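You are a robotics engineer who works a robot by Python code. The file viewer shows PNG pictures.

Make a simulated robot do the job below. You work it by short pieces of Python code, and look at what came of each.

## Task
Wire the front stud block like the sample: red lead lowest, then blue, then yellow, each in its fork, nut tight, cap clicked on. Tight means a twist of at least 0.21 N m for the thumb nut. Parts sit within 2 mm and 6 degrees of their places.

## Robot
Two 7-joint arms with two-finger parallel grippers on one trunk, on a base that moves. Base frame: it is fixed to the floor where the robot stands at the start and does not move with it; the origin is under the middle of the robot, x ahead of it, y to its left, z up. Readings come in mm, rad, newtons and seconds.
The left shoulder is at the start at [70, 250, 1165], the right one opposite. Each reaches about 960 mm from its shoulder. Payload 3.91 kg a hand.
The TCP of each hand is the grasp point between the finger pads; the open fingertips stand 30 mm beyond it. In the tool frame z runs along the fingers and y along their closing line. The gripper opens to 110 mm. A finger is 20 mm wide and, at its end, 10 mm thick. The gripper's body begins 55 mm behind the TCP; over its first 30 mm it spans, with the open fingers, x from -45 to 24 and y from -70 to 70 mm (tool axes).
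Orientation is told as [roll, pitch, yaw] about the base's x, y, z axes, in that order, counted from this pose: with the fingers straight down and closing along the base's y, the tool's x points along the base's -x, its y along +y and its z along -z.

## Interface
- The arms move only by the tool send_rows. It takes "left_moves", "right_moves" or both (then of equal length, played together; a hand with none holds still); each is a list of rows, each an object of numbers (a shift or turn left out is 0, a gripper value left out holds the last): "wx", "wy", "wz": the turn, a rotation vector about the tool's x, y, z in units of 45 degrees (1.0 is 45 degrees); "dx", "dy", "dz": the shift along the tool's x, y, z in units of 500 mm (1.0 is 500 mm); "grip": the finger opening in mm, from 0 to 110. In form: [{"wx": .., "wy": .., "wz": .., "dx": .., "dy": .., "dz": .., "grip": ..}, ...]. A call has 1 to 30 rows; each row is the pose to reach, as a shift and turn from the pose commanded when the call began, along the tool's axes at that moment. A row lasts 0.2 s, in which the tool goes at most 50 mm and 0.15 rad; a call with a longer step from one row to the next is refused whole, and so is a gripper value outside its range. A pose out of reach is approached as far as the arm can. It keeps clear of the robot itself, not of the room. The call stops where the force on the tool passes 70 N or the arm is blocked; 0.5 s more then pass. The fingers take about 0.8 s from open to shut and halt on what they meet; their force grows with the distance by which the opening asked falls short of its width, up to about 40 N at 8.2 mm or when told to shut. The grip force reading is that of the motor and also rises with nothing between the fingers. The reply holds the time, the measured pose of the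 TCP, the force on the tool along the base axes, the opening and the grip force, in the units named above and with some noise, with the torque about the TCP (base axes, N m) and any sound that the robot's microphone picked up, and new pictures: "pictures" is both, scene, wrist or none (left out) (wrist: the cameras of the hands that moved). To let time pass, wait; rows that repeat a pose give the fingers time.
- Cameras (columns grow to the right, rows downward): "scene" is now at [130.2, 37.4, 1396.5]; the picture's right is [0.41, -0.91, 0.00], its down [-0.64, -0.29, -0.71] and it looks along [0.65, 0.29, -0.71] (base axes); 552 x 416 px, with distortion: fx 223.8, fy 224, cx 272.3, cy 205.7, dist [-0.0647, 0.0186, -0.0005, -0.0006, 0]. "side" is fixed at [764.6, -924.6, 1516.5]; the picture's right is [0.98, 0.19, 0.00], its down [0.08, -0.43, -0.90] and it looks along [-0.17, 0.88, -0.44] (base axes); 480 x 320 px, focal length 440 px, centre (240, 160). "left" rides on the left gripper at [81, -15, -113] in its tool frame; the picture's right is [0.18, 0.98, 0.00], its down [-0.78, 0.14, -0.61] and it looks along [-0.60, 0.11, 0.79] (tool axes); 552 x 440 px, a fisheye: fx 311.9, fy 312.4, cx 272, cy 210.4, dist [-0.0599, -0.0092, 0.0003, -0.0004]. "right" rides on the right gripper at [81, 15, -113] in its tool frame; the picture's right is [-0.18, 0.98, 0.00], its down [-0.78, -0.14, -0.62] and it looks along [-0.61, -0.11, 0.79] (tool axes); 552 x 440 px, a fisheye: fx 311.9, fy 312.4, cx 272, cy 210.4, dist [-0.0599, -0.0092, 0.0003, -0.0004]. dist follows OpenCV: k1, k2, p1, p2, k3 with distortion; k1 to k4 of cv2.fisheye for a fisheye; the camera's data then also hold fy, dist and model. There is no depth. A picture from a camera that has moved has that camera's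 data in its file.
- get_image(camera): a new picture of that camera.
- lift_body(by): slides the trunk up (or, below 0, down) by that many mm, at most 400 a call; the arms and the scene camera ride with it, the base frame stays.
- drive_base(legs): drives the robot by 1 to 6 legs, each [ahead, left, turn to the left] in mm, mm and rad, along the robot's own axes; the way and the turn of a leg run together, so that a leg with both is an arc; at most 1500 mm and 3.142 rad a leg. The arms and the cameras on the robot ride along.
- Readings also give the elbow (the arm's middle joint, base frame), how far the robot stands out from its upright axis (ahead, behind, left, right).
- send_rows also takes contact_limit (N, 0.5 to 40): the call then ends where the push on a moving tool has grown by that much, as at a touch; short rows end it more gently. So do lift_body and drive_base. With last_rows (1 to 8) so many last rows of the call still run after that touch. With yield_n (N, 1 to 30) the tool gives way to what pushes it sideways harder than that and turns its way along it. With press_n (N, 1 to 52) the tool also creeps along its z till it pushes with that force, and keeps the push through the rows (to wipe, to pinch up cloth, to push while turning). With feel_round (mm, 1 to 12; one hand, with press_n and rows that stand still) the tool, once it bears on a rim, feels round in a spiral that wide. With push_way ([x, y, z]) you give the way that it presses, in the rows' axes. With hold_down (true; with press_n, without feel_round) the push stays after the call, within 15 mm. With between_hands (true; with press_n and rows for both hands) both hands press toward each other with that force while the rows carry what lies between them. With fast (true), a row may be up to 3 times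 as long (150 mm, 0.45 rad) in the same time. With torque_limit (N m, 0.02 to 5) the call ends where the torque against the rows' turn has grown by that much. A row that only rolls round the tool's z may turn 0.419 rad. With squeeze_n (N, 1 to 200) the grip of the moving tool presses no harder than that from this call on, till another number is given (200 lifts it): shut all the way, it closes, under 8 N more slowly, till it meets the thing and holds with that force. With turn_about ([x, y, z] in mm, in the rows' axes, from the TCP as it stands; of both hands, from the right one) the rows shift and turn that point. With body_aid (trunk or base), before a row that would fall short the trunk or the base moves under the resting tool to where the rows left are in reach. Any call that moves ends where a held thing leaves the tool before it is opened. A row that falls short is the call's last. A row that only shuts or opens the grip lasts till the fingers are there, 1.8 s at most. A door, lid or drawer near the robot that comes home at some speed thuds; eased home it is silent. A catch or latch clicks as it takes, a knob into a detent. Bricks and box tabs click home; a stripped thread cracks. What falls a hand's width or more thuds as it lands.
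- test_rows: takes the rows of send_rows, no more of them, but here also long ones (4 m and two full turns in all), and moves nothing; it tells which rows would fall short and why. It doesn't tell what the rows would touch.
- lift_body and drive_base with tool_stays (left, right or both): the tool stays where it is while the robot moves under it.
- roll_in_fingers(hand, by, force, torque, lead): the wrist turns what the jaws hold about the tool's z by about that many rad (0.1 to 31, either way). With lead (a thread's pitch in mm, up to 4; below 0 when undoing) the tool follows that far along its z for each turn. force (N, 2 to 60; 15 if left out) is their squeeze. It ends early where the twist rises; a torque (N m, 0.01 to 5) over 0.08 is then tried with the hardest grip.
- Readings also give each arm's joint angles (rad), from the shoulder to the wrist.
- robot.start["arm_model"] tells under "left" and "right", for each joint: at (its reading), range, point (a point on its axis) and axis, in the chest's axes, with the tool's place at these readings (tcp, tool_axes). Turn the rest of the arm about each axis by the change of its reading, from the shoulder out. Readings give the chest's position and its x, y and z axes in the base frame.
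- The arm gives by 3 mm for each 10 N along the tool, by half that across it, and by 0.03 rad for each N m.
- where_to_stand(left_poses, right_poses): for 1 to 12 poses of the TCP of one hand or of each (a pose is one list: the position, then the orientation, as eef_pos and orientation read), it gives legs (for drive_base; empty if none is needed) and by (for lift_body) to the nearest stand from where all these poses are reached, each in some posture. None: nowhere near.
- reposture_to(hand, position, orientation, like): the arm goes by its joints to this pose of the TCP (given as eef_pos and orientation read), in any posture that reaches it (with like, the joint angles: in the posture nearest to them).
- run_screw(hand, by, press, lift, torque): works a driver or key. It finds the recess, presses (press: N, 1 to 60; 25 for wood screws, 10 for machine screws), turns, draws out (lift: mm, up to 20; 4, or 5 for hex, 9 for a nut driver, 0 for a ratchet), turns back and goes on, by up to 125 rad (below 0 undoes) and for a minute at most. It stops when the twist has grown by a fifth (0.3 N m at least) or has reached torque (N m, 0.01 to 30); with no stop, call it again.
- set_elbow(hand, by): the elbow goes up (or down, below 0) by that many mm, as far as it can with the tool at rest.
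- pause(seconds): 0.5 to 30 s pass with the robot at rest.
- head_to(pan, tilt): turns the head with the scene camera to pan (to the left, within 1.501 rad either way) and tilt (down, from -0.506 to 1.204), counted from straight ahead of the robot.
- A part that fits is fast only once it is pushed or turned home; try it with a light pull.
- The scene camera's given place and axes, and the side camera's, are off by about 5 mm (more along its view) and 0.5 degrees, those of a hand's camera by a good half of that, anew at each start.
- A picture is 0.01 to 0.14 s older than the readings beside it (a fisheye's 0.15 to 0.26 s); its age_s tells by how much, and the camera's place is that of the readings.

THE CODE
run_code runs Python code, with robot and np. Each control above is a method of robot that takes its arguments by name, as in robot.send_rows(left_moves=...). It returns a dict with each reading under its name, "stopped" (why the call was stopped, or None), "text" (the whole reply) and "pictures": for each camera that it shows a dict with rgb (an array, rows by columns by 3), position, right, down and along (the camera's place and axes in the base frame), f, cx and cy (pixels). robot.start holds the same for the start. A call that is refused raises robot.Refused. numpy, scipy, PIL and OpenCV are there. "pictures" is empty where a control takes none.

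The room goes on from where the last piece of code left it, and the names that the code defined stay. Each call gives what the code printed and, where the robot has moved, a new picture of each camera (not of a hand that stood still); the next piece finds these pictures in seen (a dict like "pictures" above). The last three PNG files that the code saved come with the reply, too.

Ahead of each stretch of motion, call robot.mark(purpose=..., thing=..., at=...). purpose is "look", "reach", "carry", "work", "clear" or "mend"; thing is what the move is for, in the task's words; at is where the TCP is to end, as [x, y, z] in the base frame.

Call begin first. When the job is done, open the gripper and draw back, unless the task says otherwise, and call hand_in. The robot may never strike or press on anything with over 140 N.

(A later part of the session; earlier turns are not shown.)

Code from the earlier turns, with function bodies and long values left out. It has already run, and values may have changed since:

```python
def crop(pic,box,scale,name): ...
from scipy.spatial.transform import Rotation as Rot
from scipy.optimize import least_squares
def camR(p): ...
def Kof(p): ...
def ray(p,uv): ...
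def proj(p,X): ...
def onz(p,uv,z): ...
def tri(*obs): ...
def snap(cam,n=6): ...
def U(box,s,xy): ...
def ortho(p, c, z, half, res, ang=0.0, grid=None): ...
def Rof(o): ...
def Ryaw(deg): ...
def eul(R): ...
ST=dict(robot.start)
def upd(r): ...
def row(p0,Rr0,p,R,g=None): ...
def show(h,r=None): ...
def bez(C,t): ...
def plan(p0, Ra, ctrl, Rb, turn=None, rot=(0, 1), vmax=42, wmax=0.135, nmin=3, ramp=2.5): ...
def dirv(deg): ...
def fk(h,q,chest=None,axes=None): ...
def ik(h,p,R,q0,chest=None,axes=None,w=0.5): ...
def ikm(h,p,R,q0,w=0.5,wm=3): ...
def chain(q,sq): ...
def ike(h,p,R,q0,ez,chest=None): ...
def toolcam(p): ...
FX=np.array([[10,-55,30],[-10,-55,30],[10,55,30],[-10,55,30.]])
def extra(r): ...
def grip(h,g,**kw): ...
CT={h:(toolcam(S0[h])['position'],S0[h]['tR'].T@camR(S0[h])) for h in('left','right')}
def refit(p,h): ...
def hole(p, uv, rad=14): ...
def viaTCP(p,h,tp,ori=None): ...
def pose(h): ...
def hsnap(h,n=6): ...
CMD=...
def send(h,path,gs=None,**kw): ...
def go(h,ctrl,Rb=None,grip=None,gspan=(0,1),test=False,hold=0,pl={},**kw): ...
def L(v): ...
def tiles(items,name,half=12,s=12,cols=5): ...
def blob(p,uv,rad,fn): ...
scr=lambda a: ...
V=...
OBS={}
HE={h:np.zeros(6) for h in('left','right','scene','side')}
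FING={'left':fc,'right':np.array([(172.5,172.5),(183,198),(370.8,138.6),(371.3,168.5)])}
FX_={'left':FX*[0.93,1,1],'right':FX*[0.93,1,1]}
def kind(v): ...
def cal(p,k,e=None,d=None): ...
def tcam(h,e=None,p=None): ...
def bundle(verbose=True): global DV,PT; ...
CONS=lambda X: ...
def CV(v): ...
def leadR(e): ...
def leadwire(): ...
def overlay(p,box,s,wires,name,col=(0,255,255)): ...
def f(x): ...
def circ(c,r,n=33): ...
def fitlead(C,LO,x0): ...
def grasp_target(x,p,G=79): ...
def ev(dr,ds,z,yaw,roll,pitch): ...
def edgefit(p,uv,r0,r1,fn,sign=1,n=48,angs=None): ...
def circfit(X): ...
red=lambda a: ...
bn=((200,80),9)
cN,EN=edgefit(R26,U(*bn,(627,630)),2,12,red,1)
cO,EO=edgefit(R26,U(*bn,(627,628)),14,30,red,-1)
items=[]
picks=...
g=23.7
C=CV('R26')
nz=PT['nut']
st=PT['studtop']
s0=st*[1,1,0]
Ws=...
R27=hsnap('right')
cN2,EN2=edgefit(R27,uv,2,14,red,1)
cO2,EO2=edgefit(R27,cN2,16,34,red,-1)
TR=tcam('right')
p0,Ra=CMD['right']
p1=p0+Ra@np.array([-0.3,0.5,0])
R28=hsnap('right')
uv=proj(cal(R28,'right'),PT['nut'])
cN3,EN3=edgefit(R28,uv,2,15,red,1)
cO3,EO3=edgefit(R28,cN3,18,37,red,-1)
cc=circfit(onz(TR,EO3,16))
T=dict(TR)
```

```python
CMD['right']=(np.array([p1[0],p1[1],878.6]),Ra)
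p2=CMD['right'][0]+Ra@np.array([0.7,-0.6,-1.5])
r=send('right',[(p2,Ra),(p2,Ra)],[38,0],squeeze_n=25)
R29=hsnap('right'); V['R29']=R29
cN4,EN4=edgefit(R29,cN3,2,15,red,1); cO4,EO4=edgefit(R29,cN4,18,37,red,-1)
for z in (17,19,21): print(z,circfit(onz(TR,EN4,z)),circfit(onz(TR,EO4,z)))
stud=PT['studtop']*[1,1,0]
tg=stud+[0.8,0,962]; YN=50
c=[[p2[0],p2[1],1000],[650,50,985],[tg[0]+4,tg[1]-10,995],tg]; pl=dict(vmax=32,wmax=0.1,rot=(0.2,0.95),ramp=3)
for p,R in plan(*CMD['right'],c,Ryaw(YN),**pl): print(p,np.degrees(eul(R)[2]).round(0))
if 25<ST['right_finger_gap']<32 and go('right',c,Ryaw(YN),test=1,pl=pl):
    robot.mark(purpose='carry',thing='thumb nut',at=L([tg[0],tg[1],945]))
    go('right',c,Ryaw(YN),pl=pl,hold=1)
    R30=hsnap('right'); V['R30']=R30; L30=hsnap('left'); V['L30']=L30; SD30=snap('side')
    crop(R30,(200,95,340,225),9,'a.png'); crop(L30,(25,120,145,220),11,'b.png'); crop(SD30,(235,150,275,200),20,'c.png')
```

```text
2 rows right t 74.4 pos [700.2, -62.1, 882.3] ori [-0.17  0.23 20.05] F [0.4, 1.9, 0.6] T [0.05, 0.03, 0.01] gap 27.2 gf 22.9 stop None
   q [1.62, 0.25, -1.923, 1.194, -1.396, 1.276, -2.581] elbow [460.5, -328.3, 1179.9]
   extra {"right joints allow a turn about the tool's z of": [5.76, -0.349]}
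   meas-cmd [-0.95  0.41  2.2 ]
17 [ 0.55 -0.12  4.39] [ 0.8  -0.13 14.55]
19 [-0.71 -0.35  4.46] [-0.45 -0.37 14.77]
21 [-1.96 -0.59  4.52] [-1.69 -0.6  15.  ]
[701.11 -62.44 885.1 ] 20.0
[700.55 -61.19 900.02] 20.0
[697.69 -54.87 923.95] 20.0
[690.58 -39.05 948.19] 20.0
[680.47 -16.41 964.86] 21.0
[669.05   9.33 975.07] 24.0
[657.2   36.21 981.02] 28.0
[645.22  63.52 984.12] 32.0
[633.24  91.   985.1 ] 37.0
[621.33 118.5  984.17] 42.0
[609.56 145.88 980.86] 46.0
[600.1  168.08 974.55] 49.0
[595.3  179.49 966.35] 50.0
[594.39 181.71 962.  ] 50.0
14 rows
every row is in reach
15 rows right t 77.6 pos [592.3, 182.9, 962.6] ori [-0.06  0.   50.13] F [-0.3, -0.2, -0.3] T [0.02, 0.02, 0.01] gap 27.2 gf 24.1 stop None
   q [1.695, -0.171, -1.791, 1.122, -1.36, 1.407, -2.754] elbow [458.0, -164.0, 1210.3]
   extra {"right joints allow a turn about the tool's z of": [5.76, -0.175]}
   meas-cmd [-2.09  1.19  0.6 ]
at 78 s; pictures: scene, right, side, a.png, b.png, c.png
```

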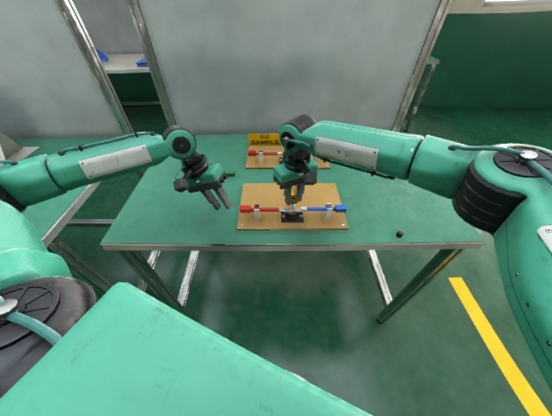

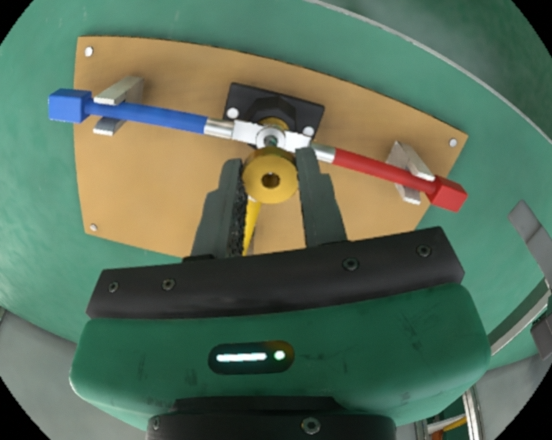

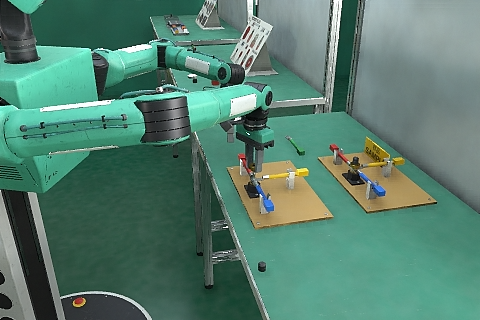

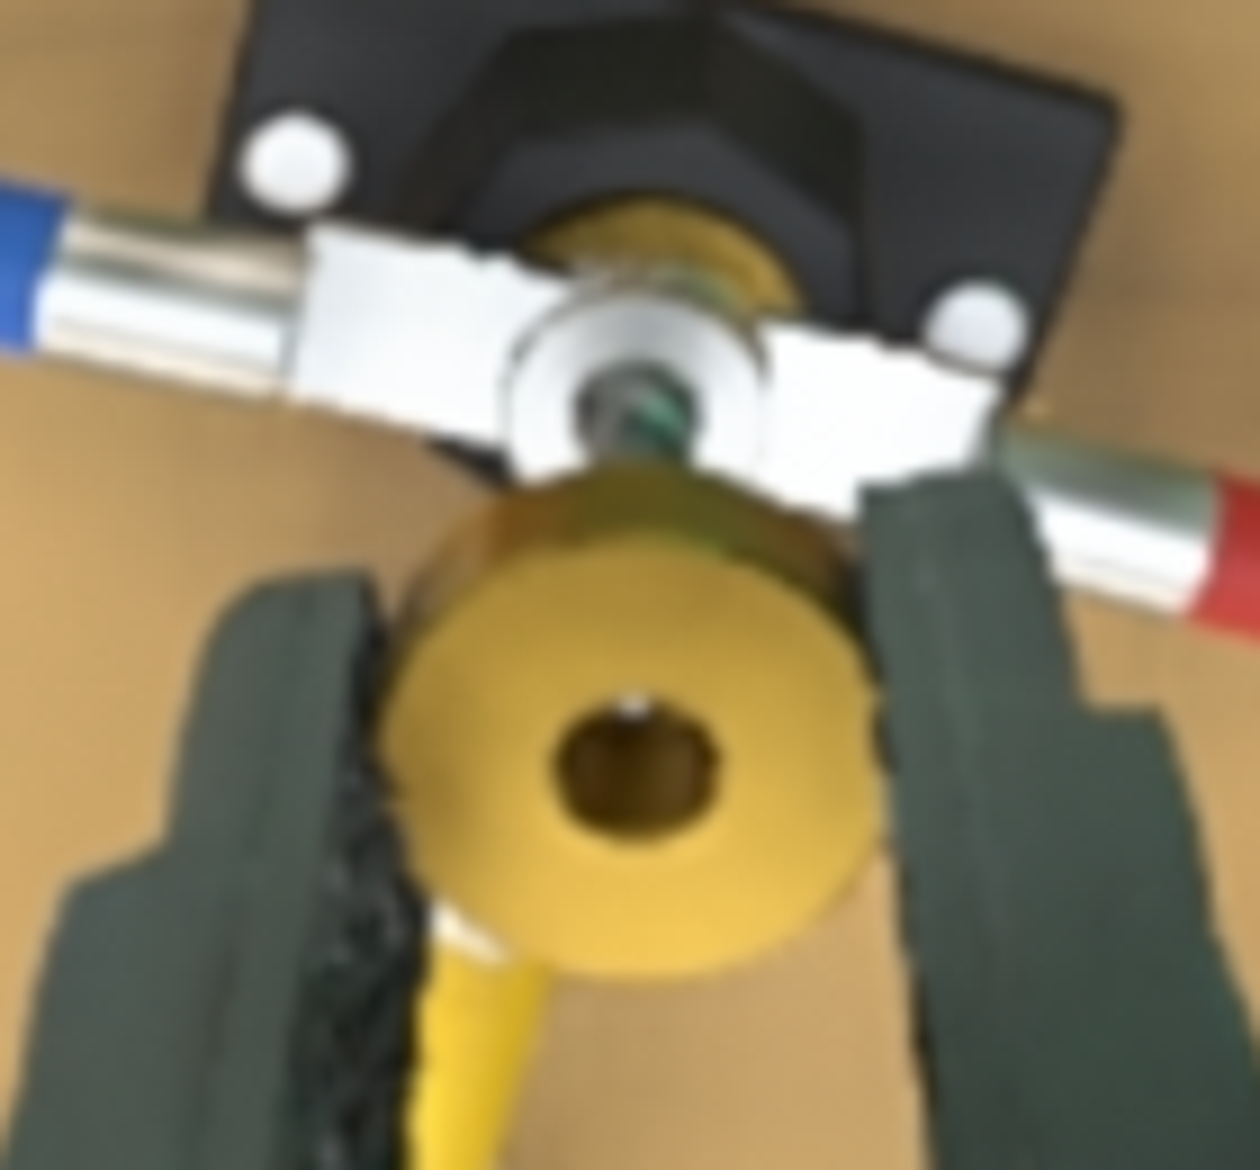

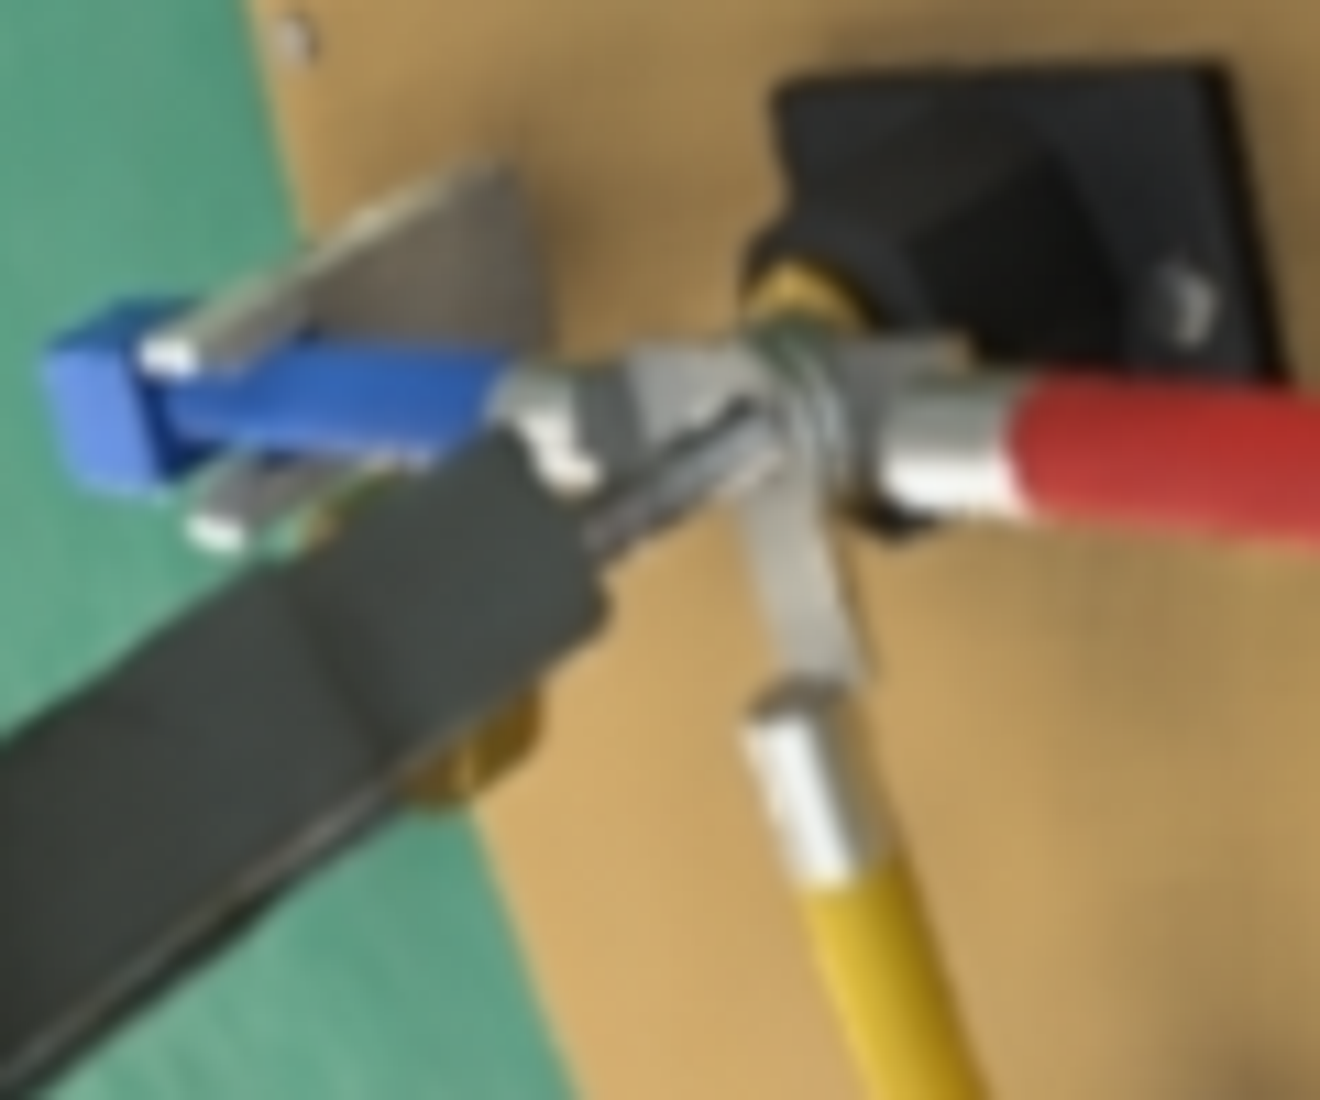

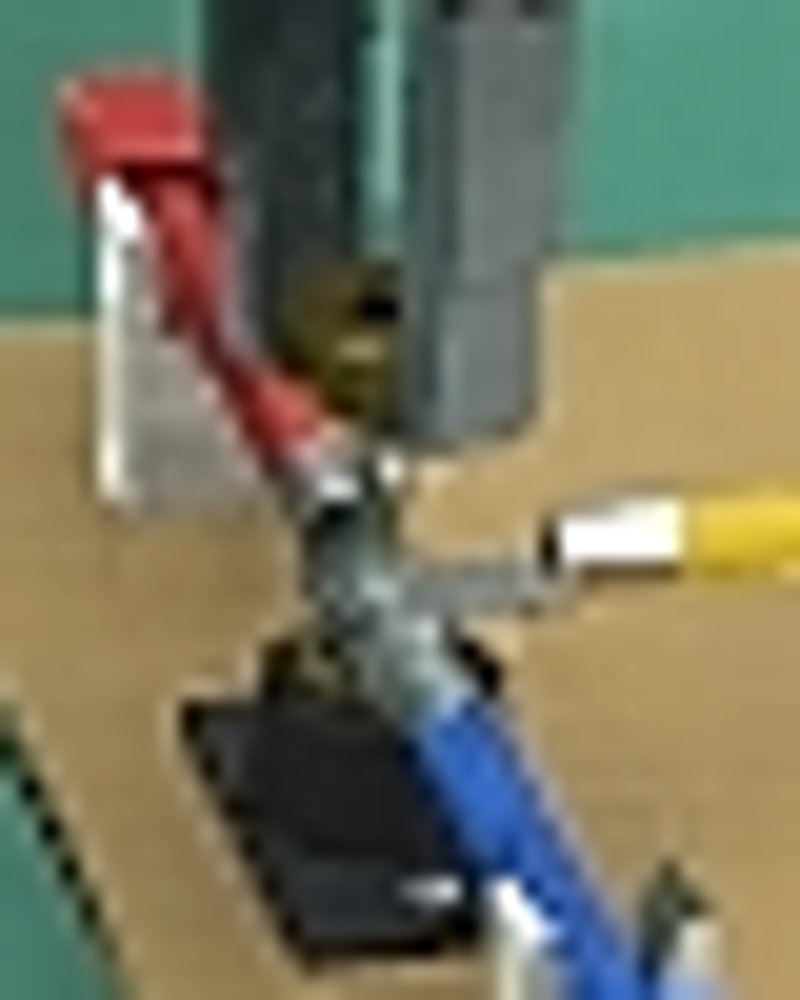

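```python
b30=((200,95),9); bl2=((25,120),11)
OBS['bR']['R30']=np.array(U(*b30,(296,164))); OBS['bL']['R30']=np.array(U(*b30,(976,329)))
wh=lambda a:a[...,2]
for k,uv in (('FR',(88.5,51.5)),('FL',(453,142.5)),('BR',(93.5,227.5))): OBS[k]['R30']=blob(R30,uv,6,wh)
for v in ('R27','R28'):
    OBS['FR'][v]=blob(V[v],proj(cal(V[v],'right'),PT['FR'])+[-2,2],10,wh)
OBS['nut']['R27']=cN2; OBS['nut']['R28']=cN3
OBS['nut30']={'R30':np.array(U(*b30,(637,768))),'L26':np.array(U(*bl2,(369,676))),'sd0':np.array(U((235,150),20,(378,305)))}
tiles([(k+v,V[v],OBS[k][v]) for k,v in (('FR','R30'),('FL','R30'),('BR','R30'),('FR','R27'),('FR','R28'))],'c.png')
bundle(False)
for v in ('R26','R27','R28','R30'): print(v,DV[v],V[v]['tp']+DV[v][:3])
print(HE['right'],PT['nut'],PT['nut30'],PT['studtop'],(PT['bL']+PT['bR'])/2)
C=CV('R30'); tp=R30['tp']+DV['R30'][:3]; tR=Rot.from_rotvec(DV['R30'][3:]/1000).as_matrix()@R30['tR']
print('nut in tool',tR.T@(PT['nut30']-tp))
n3=PT['nut30']; s0=PT['studtop']*[1,1,0]
Ws=[circ(n3-[0,0,k],14.8) for k in (0,8)]+[circ(s0+[0,0,z],4) for z in (896,908,923)]+[circ(s0+[0,0,887],13)]
Ws+=[tp+np.array([[-10,y,10],[-10,y,30],[10,y,30],[10,y,10]])@tR.T for y in (23.6,)]
overlay(C,(200,95,340,225),9,Ws,'a.png'); T=CV('L26'); T['rgb']=L30['rgb']; overlay(T,(25,120,145,220),11,Ws,'b.png')
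```

```text
R26 [-0.85  1.46 -1.42  0.19  0.02 -0.36] [695.85 -61.54 921.68]
R27 [-0.9  -0.4  -0.28 -0.05  0.03  0.13] [700.1  -62.3  892.42]
R28 [-1.19 -0.04  0.67  0.17  0.17 -0.11] [700.01 -61.14 879.77]
R30 [ 0.6  -1.17  1.59 -0.44 -0.44 -0.02] [592.9  181.73 964.19]
[ 3.36 -0.93 -0.66 -1.12 -2.45  3.2 ] [699.73 -62.09 861.74] [593.34 181.8  945.43] [593.85 181.93 922.77] [594.   182.18 863.75]
nut in tool [-0.34 -0.25 18.76]
at 78 s; pictures: c.png, a.png, b.png
```

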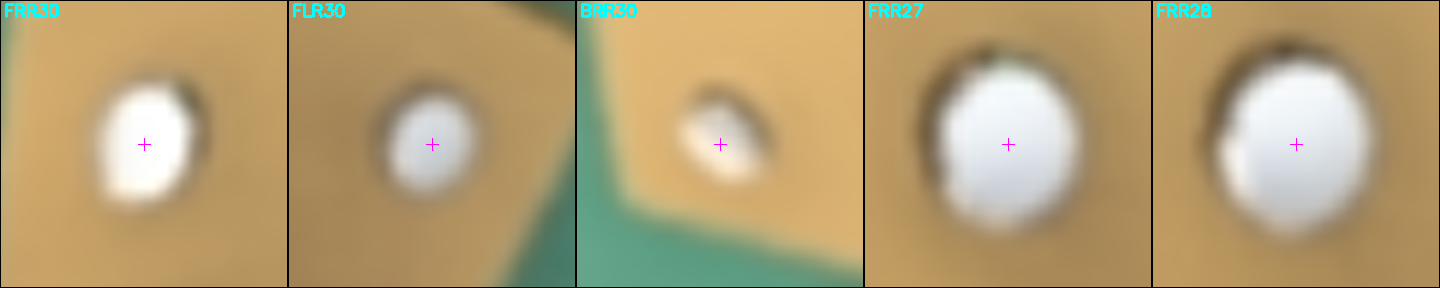

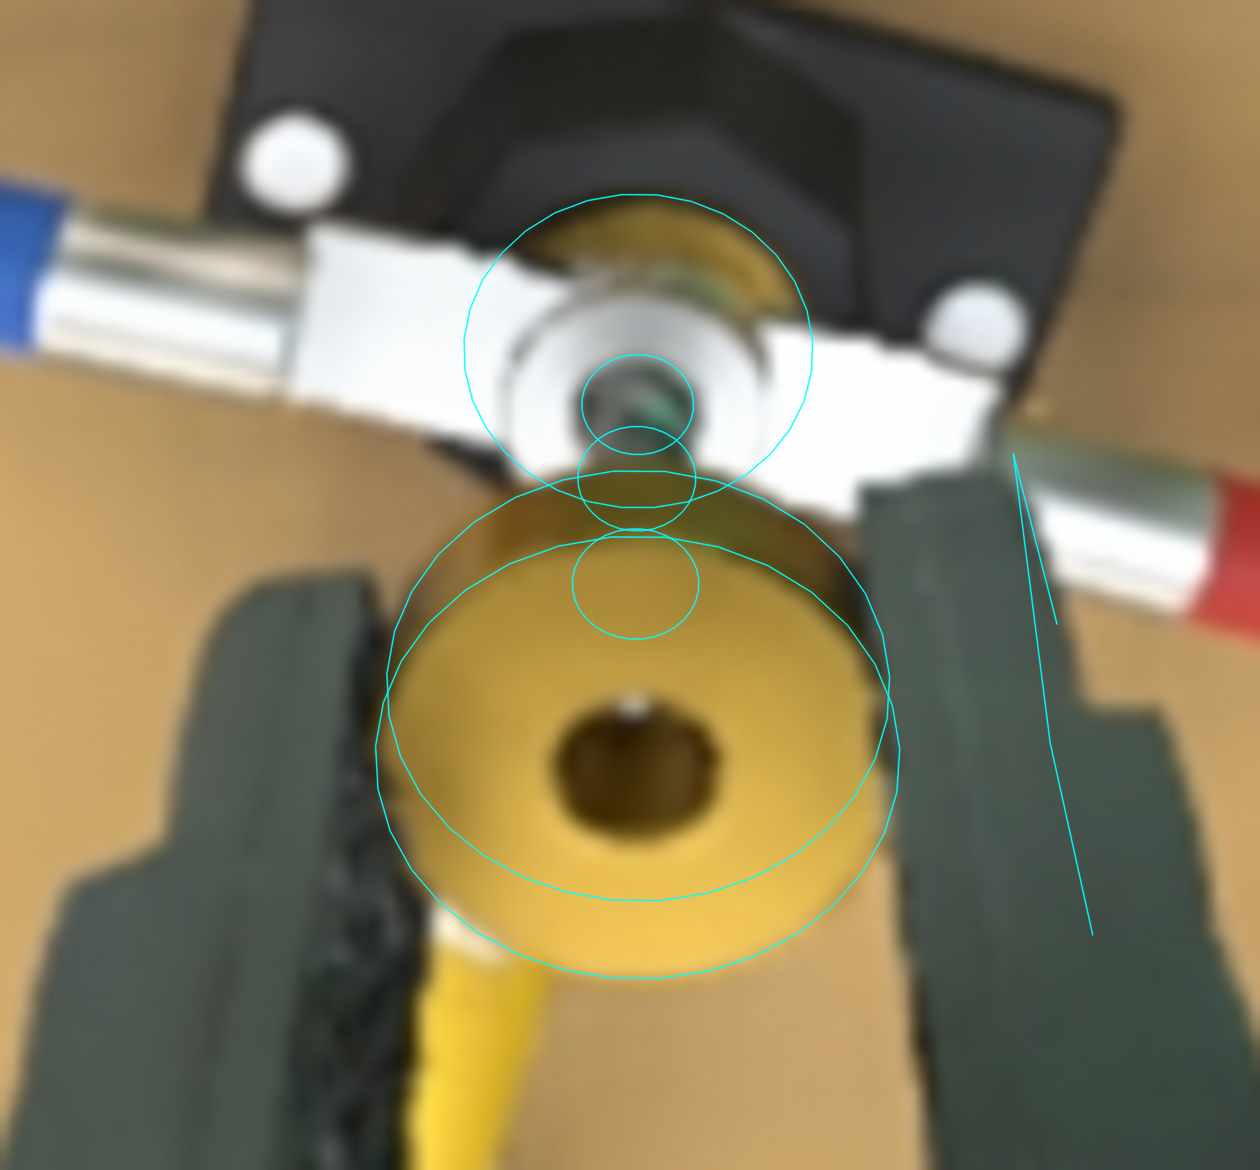

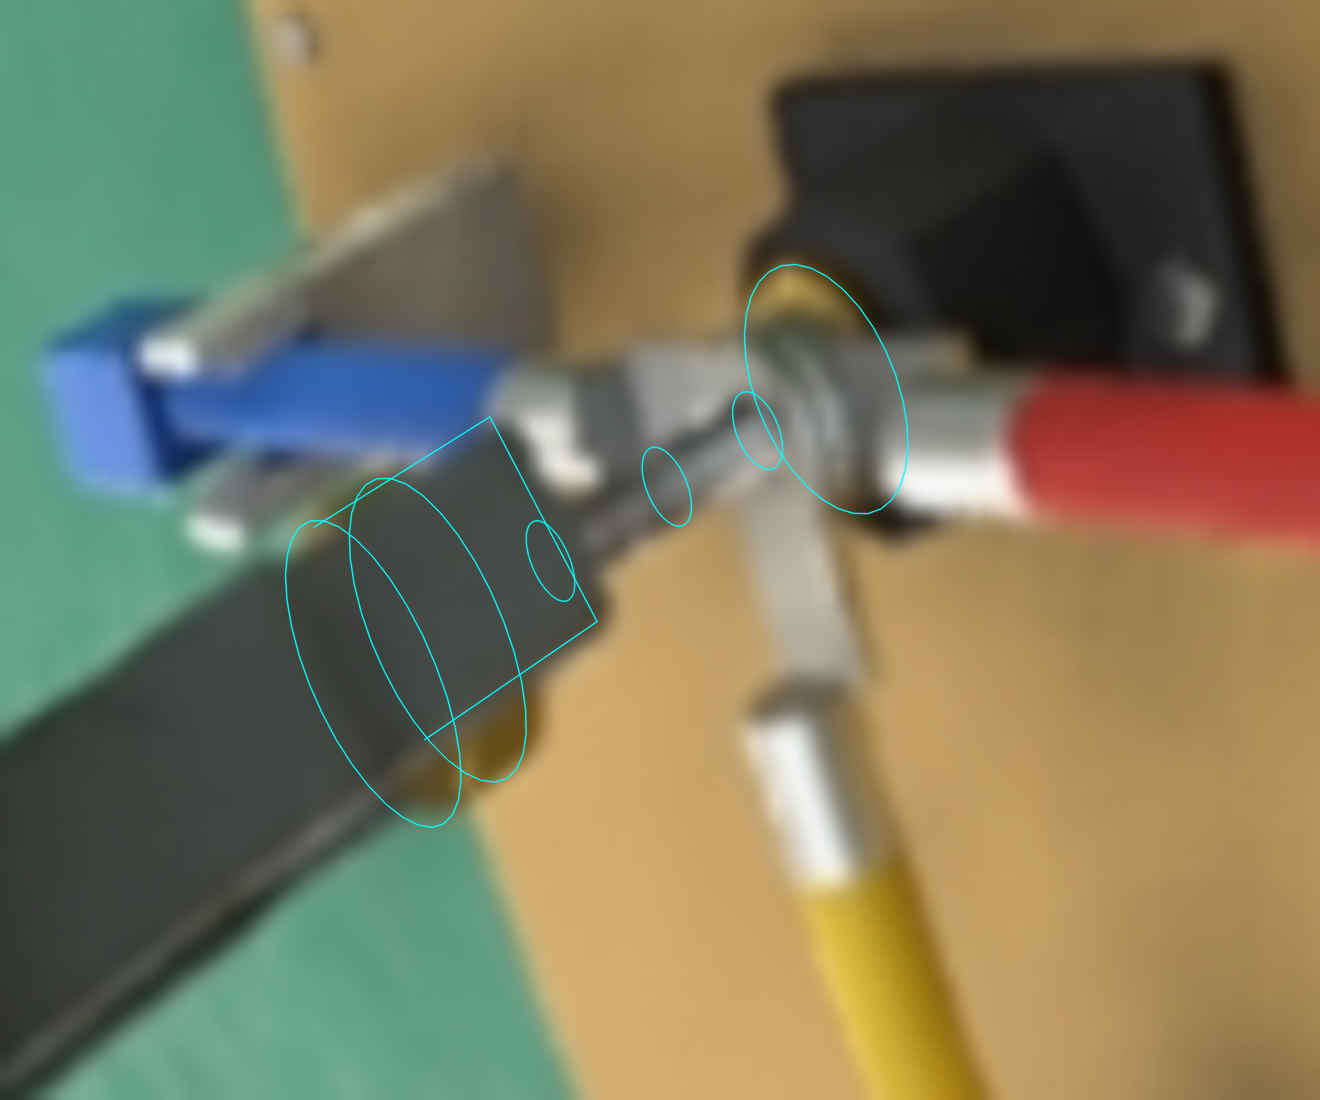

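```python
p0,Ra=CMD['right']; p1=p0+[0.55,0.2,0]
zs=[959.5,956.5,954.5,953,951.5,950,948.5,947,945,943,941,939,937,935]
r=send('right',[(np.array([p1[0],p1[1],z]),Ra) for z in zs],contact_limit=3)
def pnp(p,h='right',ks=('FL','FR','BR','BL','bL','bR'),verbose=True):
    C=cal(p,h); ob={}
    for k in ks:
        uv=proj(C,PT[k])
        if 8<uv[0]<544 and 8<uv[1]<250:
            try: u2=blob(p,uv,8,wh)
            except Exception: continue
            if np.all(np.isfinite(u2)) and np.linalg.norm(u2-uv)<6:
                px=p['rgb'][int(round(u2[1])),int(round(u2[0]))]
                if px.min()>120: ob[k]=u2
    def f(d): return np.r_[np.concatenate([(proj(cal(p,h,None,d),PT[k])-u)/0.3 for k,u in ob.items()]),d/np.array([1.5]*3+[1.2]*3)]
    s=least_squares(f,np.zeros(6),loss='soft_l1'); 
    if verbose: print('pnp',p['tp']+s.x[:3],s.x,dict(zip(ob,np.hypot(*s.fun[:-6].reshape(-1,2).T).round(1)*0.3)))
    return cal(p,h,None,s.x),p['tp']+s.x[:3]
def look3():
    global Rn,Ln,Sn
    Rn=hsnap('right'); Ln=hsnap('left'); Sn=snap('side')
    crop(Rn,(200,105,340,235),9,'a.png'); crop(Ln,(25,120,145,220),11,'b.png'); crop(Sn,(235,155,275,205),20,'c.png')
look3(); pnp(Rn,ks=('FL','FR','BR'))
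```

```text
14 rows right t 80.7 pos [594.6, 182.0, 936.5] ori [-0.06  0.   50.13] F [1.2, -0.3, -0.2] T [0.02, -0.02, 0.0] gap 27.2 gf 23.3 stop None
   q [1.665, -0.178, -1.824, 1.114, -1.37, 1.37, -2.756] elbow [458.5, -158.2, 1195.2]
   extra {"right joints allow a turn about the tool's z of": [5.934, -0.175]}
   meas-cmd [-0.34  0.09  1.5 ]
pnp [592.41 182.3  937.8 ] [-2.19  0.3   1.3  -0.05  0.27  0.25] {'FL': np.float64(0.03), 'FR': np.float64(0.21), 'BR': np.float64(0.27)}
at 81 s; pictures: scene, right, side, a.png, b.png, c.png
```

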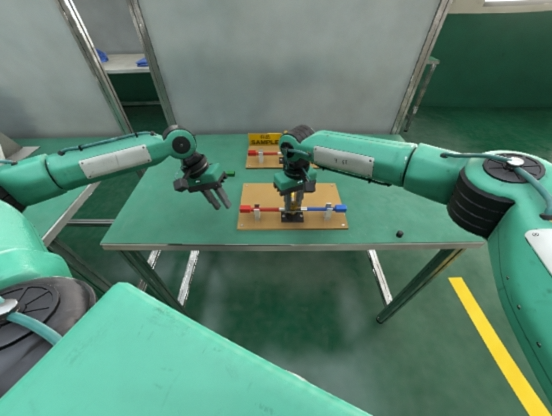

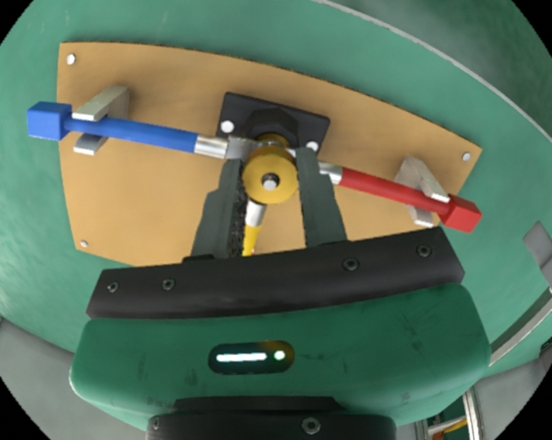

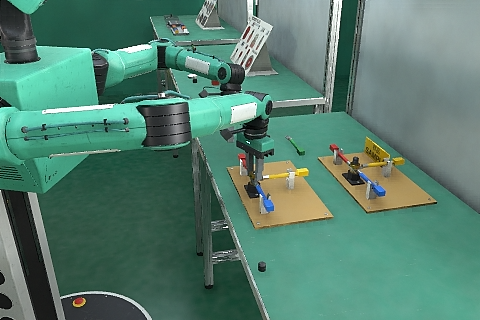

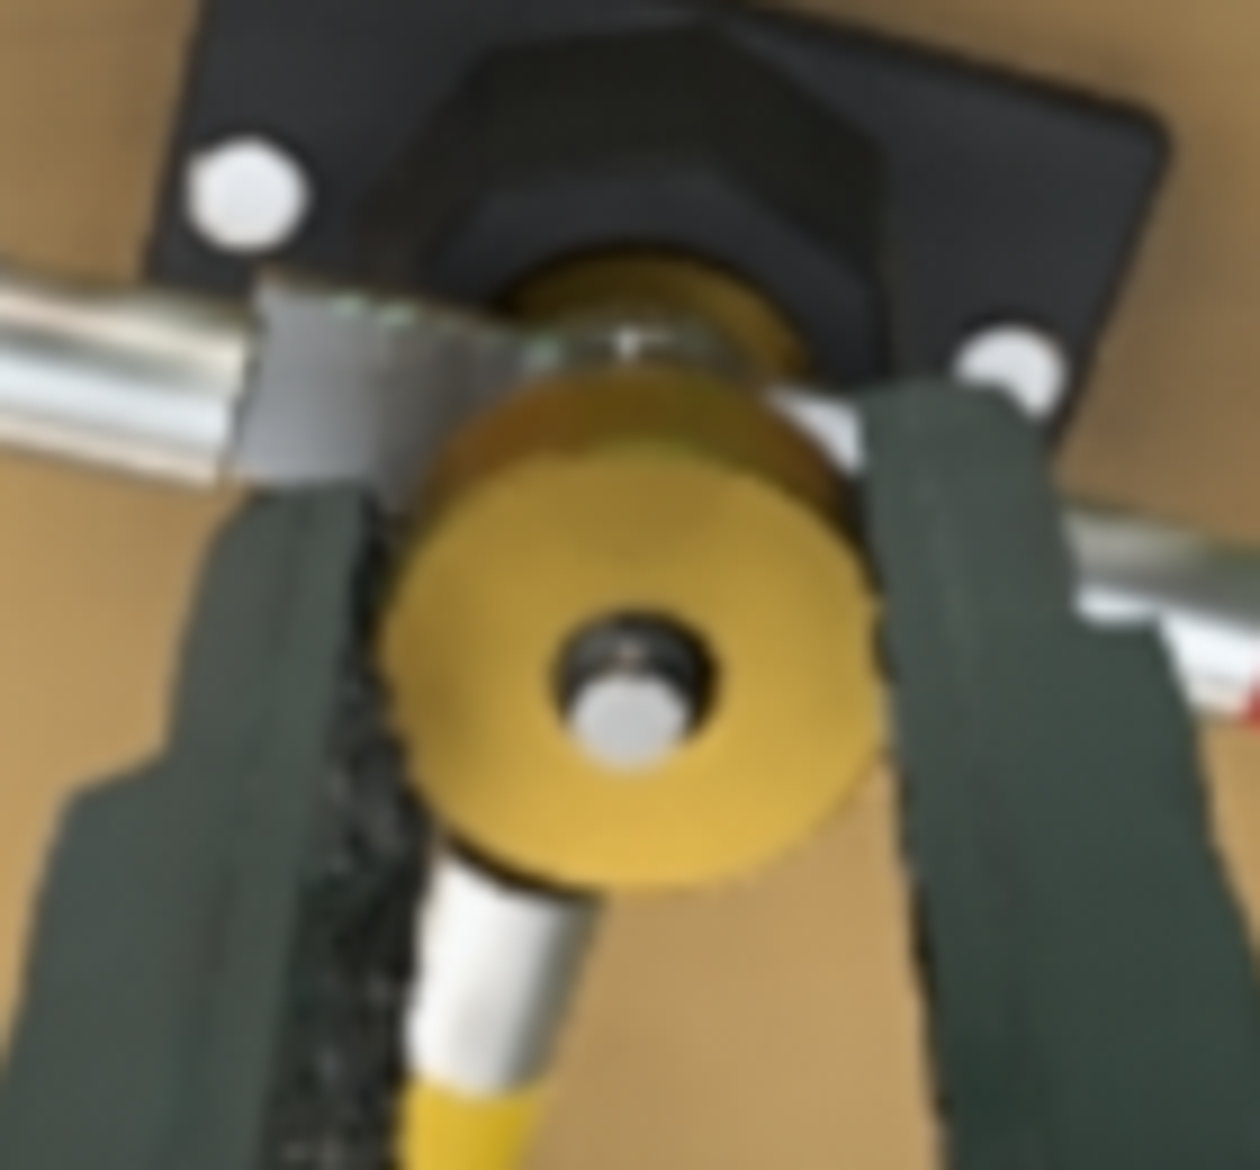

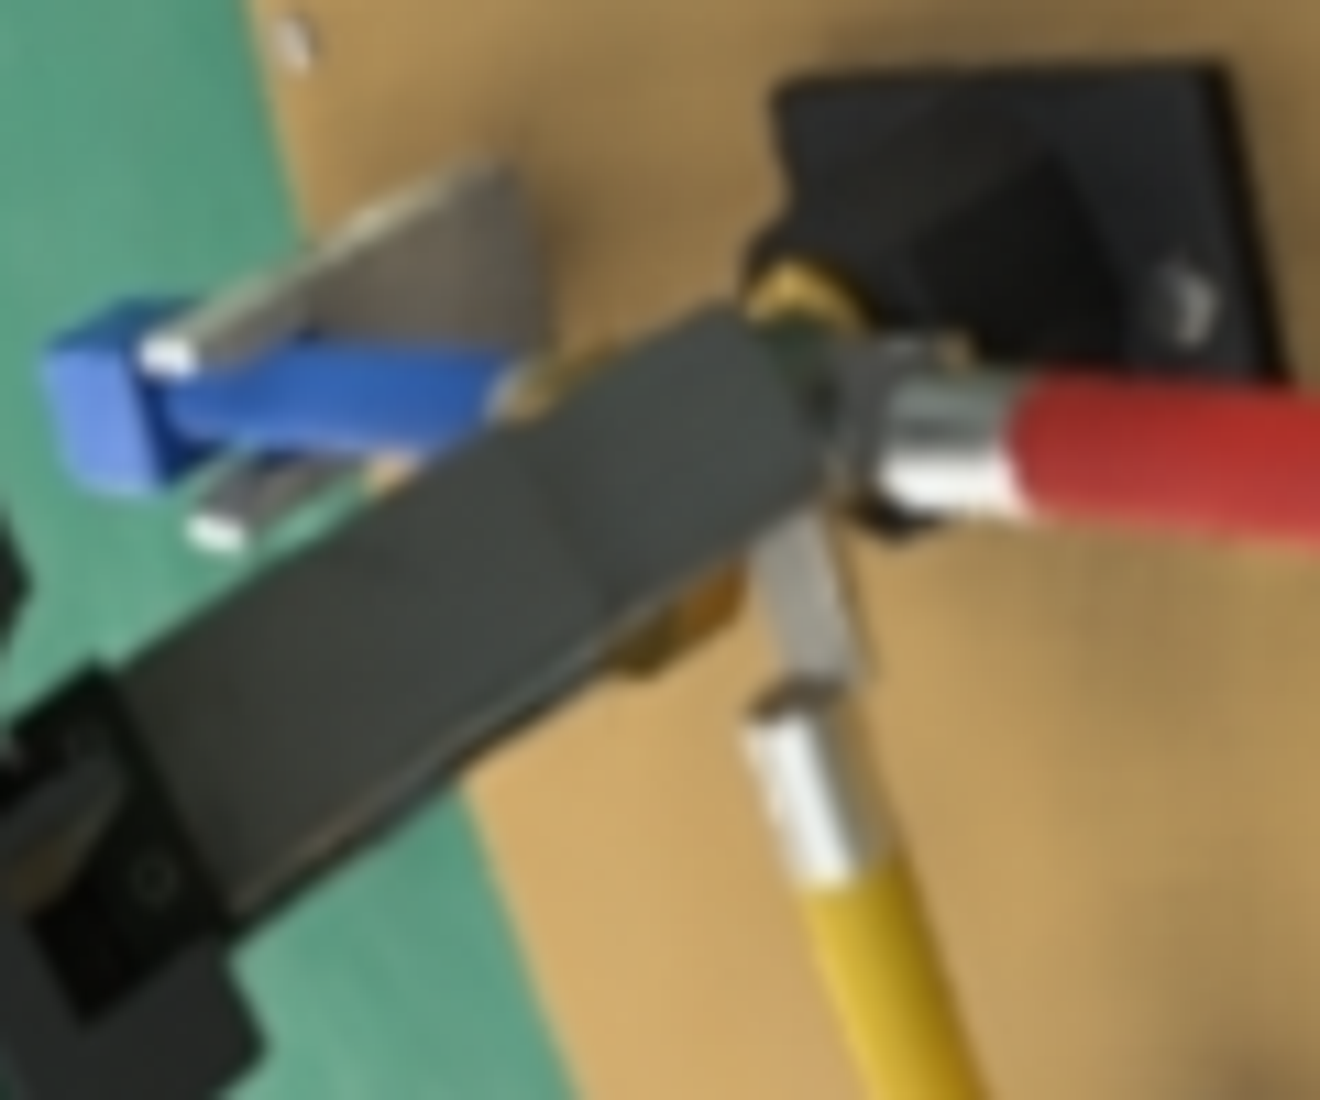

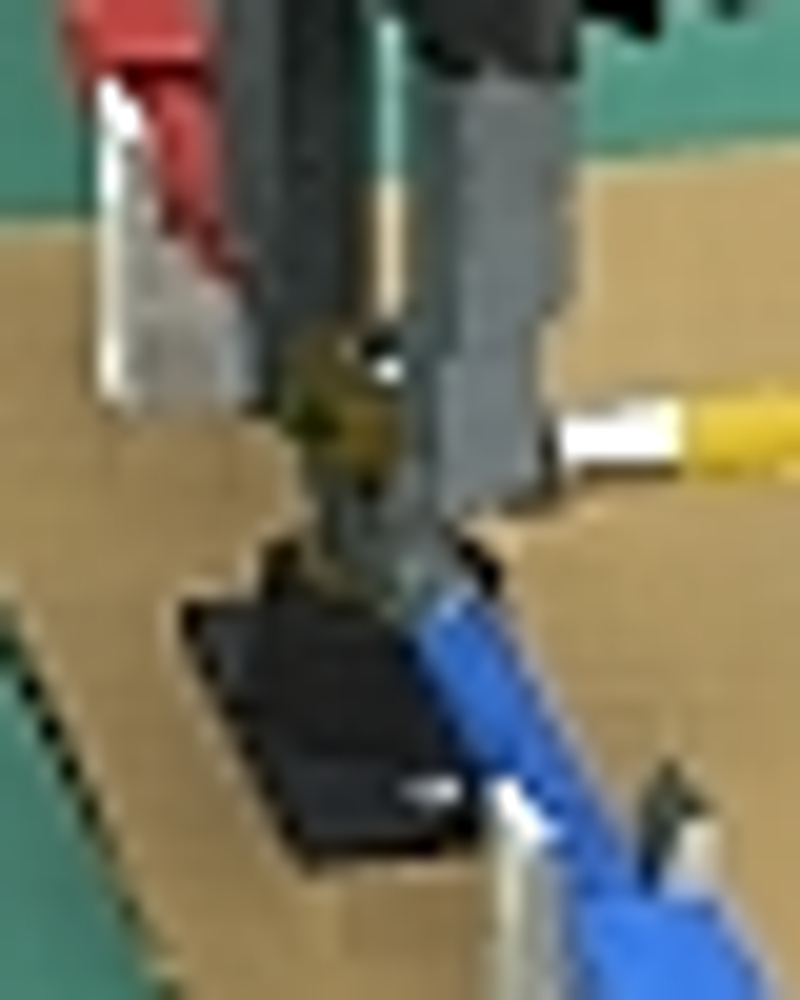

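```python
R31=Rn
p1=CMD['right'][0]+[0.3,-0.1,0]
r=send('right',[(np.array([p1[0],p1[1],z]),Ra) for z in (934,933,932,931,930,929,928)],contact_limit=2.5)
look3(); C,tp=pnp(Rn,ks=('FL','FR','BR','bR')); _=pnp(R31,ks=('FL','FR','BR','bR'))
```

```text
7 rows right t 81.7 pos [594.4, 182.3, 934.9] ori [-0.06  0.   50.13] F [-2.1, -0.1, 0.8] T [0.04, 0.02, 0.01] gap 27.2 gf 24.0 stop stopped in row 2 (right hand): the force on the tool changed by as much as was asked; the commanded pose now lies on the row's line, as far along as the tool got
   q [1.663, -0.178, -1.826, 1.112, -1.37, 1.368, -2.759] elbow [460.0, -162.7, 1198.4]
   extra {"right joints allow a turn about the tool's z of": [5.934, -0.175], 'stopped in row 2 (right hand)': "the force on the tool changed by as much as was asked; the commanded pose now lies on the row's line, as far along as the tool got"}
   meas-cmd [0. 0. 0.]
pnp [593.09 182.33 935.01] [-1.31  0.03  0.11 -0.45 -0.2   0.23] {'FL': np.float64(0.15), 'FR': np.float64(0.18), 'BR': np.float64(0.03), 'bR': np.float64(0.21)}
pnp [592.46 182.37 937.81] [-2.14  0.37  1.31 -0.13  0.31  0.23] {'FL': np.float64(0.06), 'FR': np.float64(0.27), 'BR': np.float64(0.24), 'bR': np.float64(0.18)}
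at 82 s; pictures: scene, side, a.png, b.png, c.png
```

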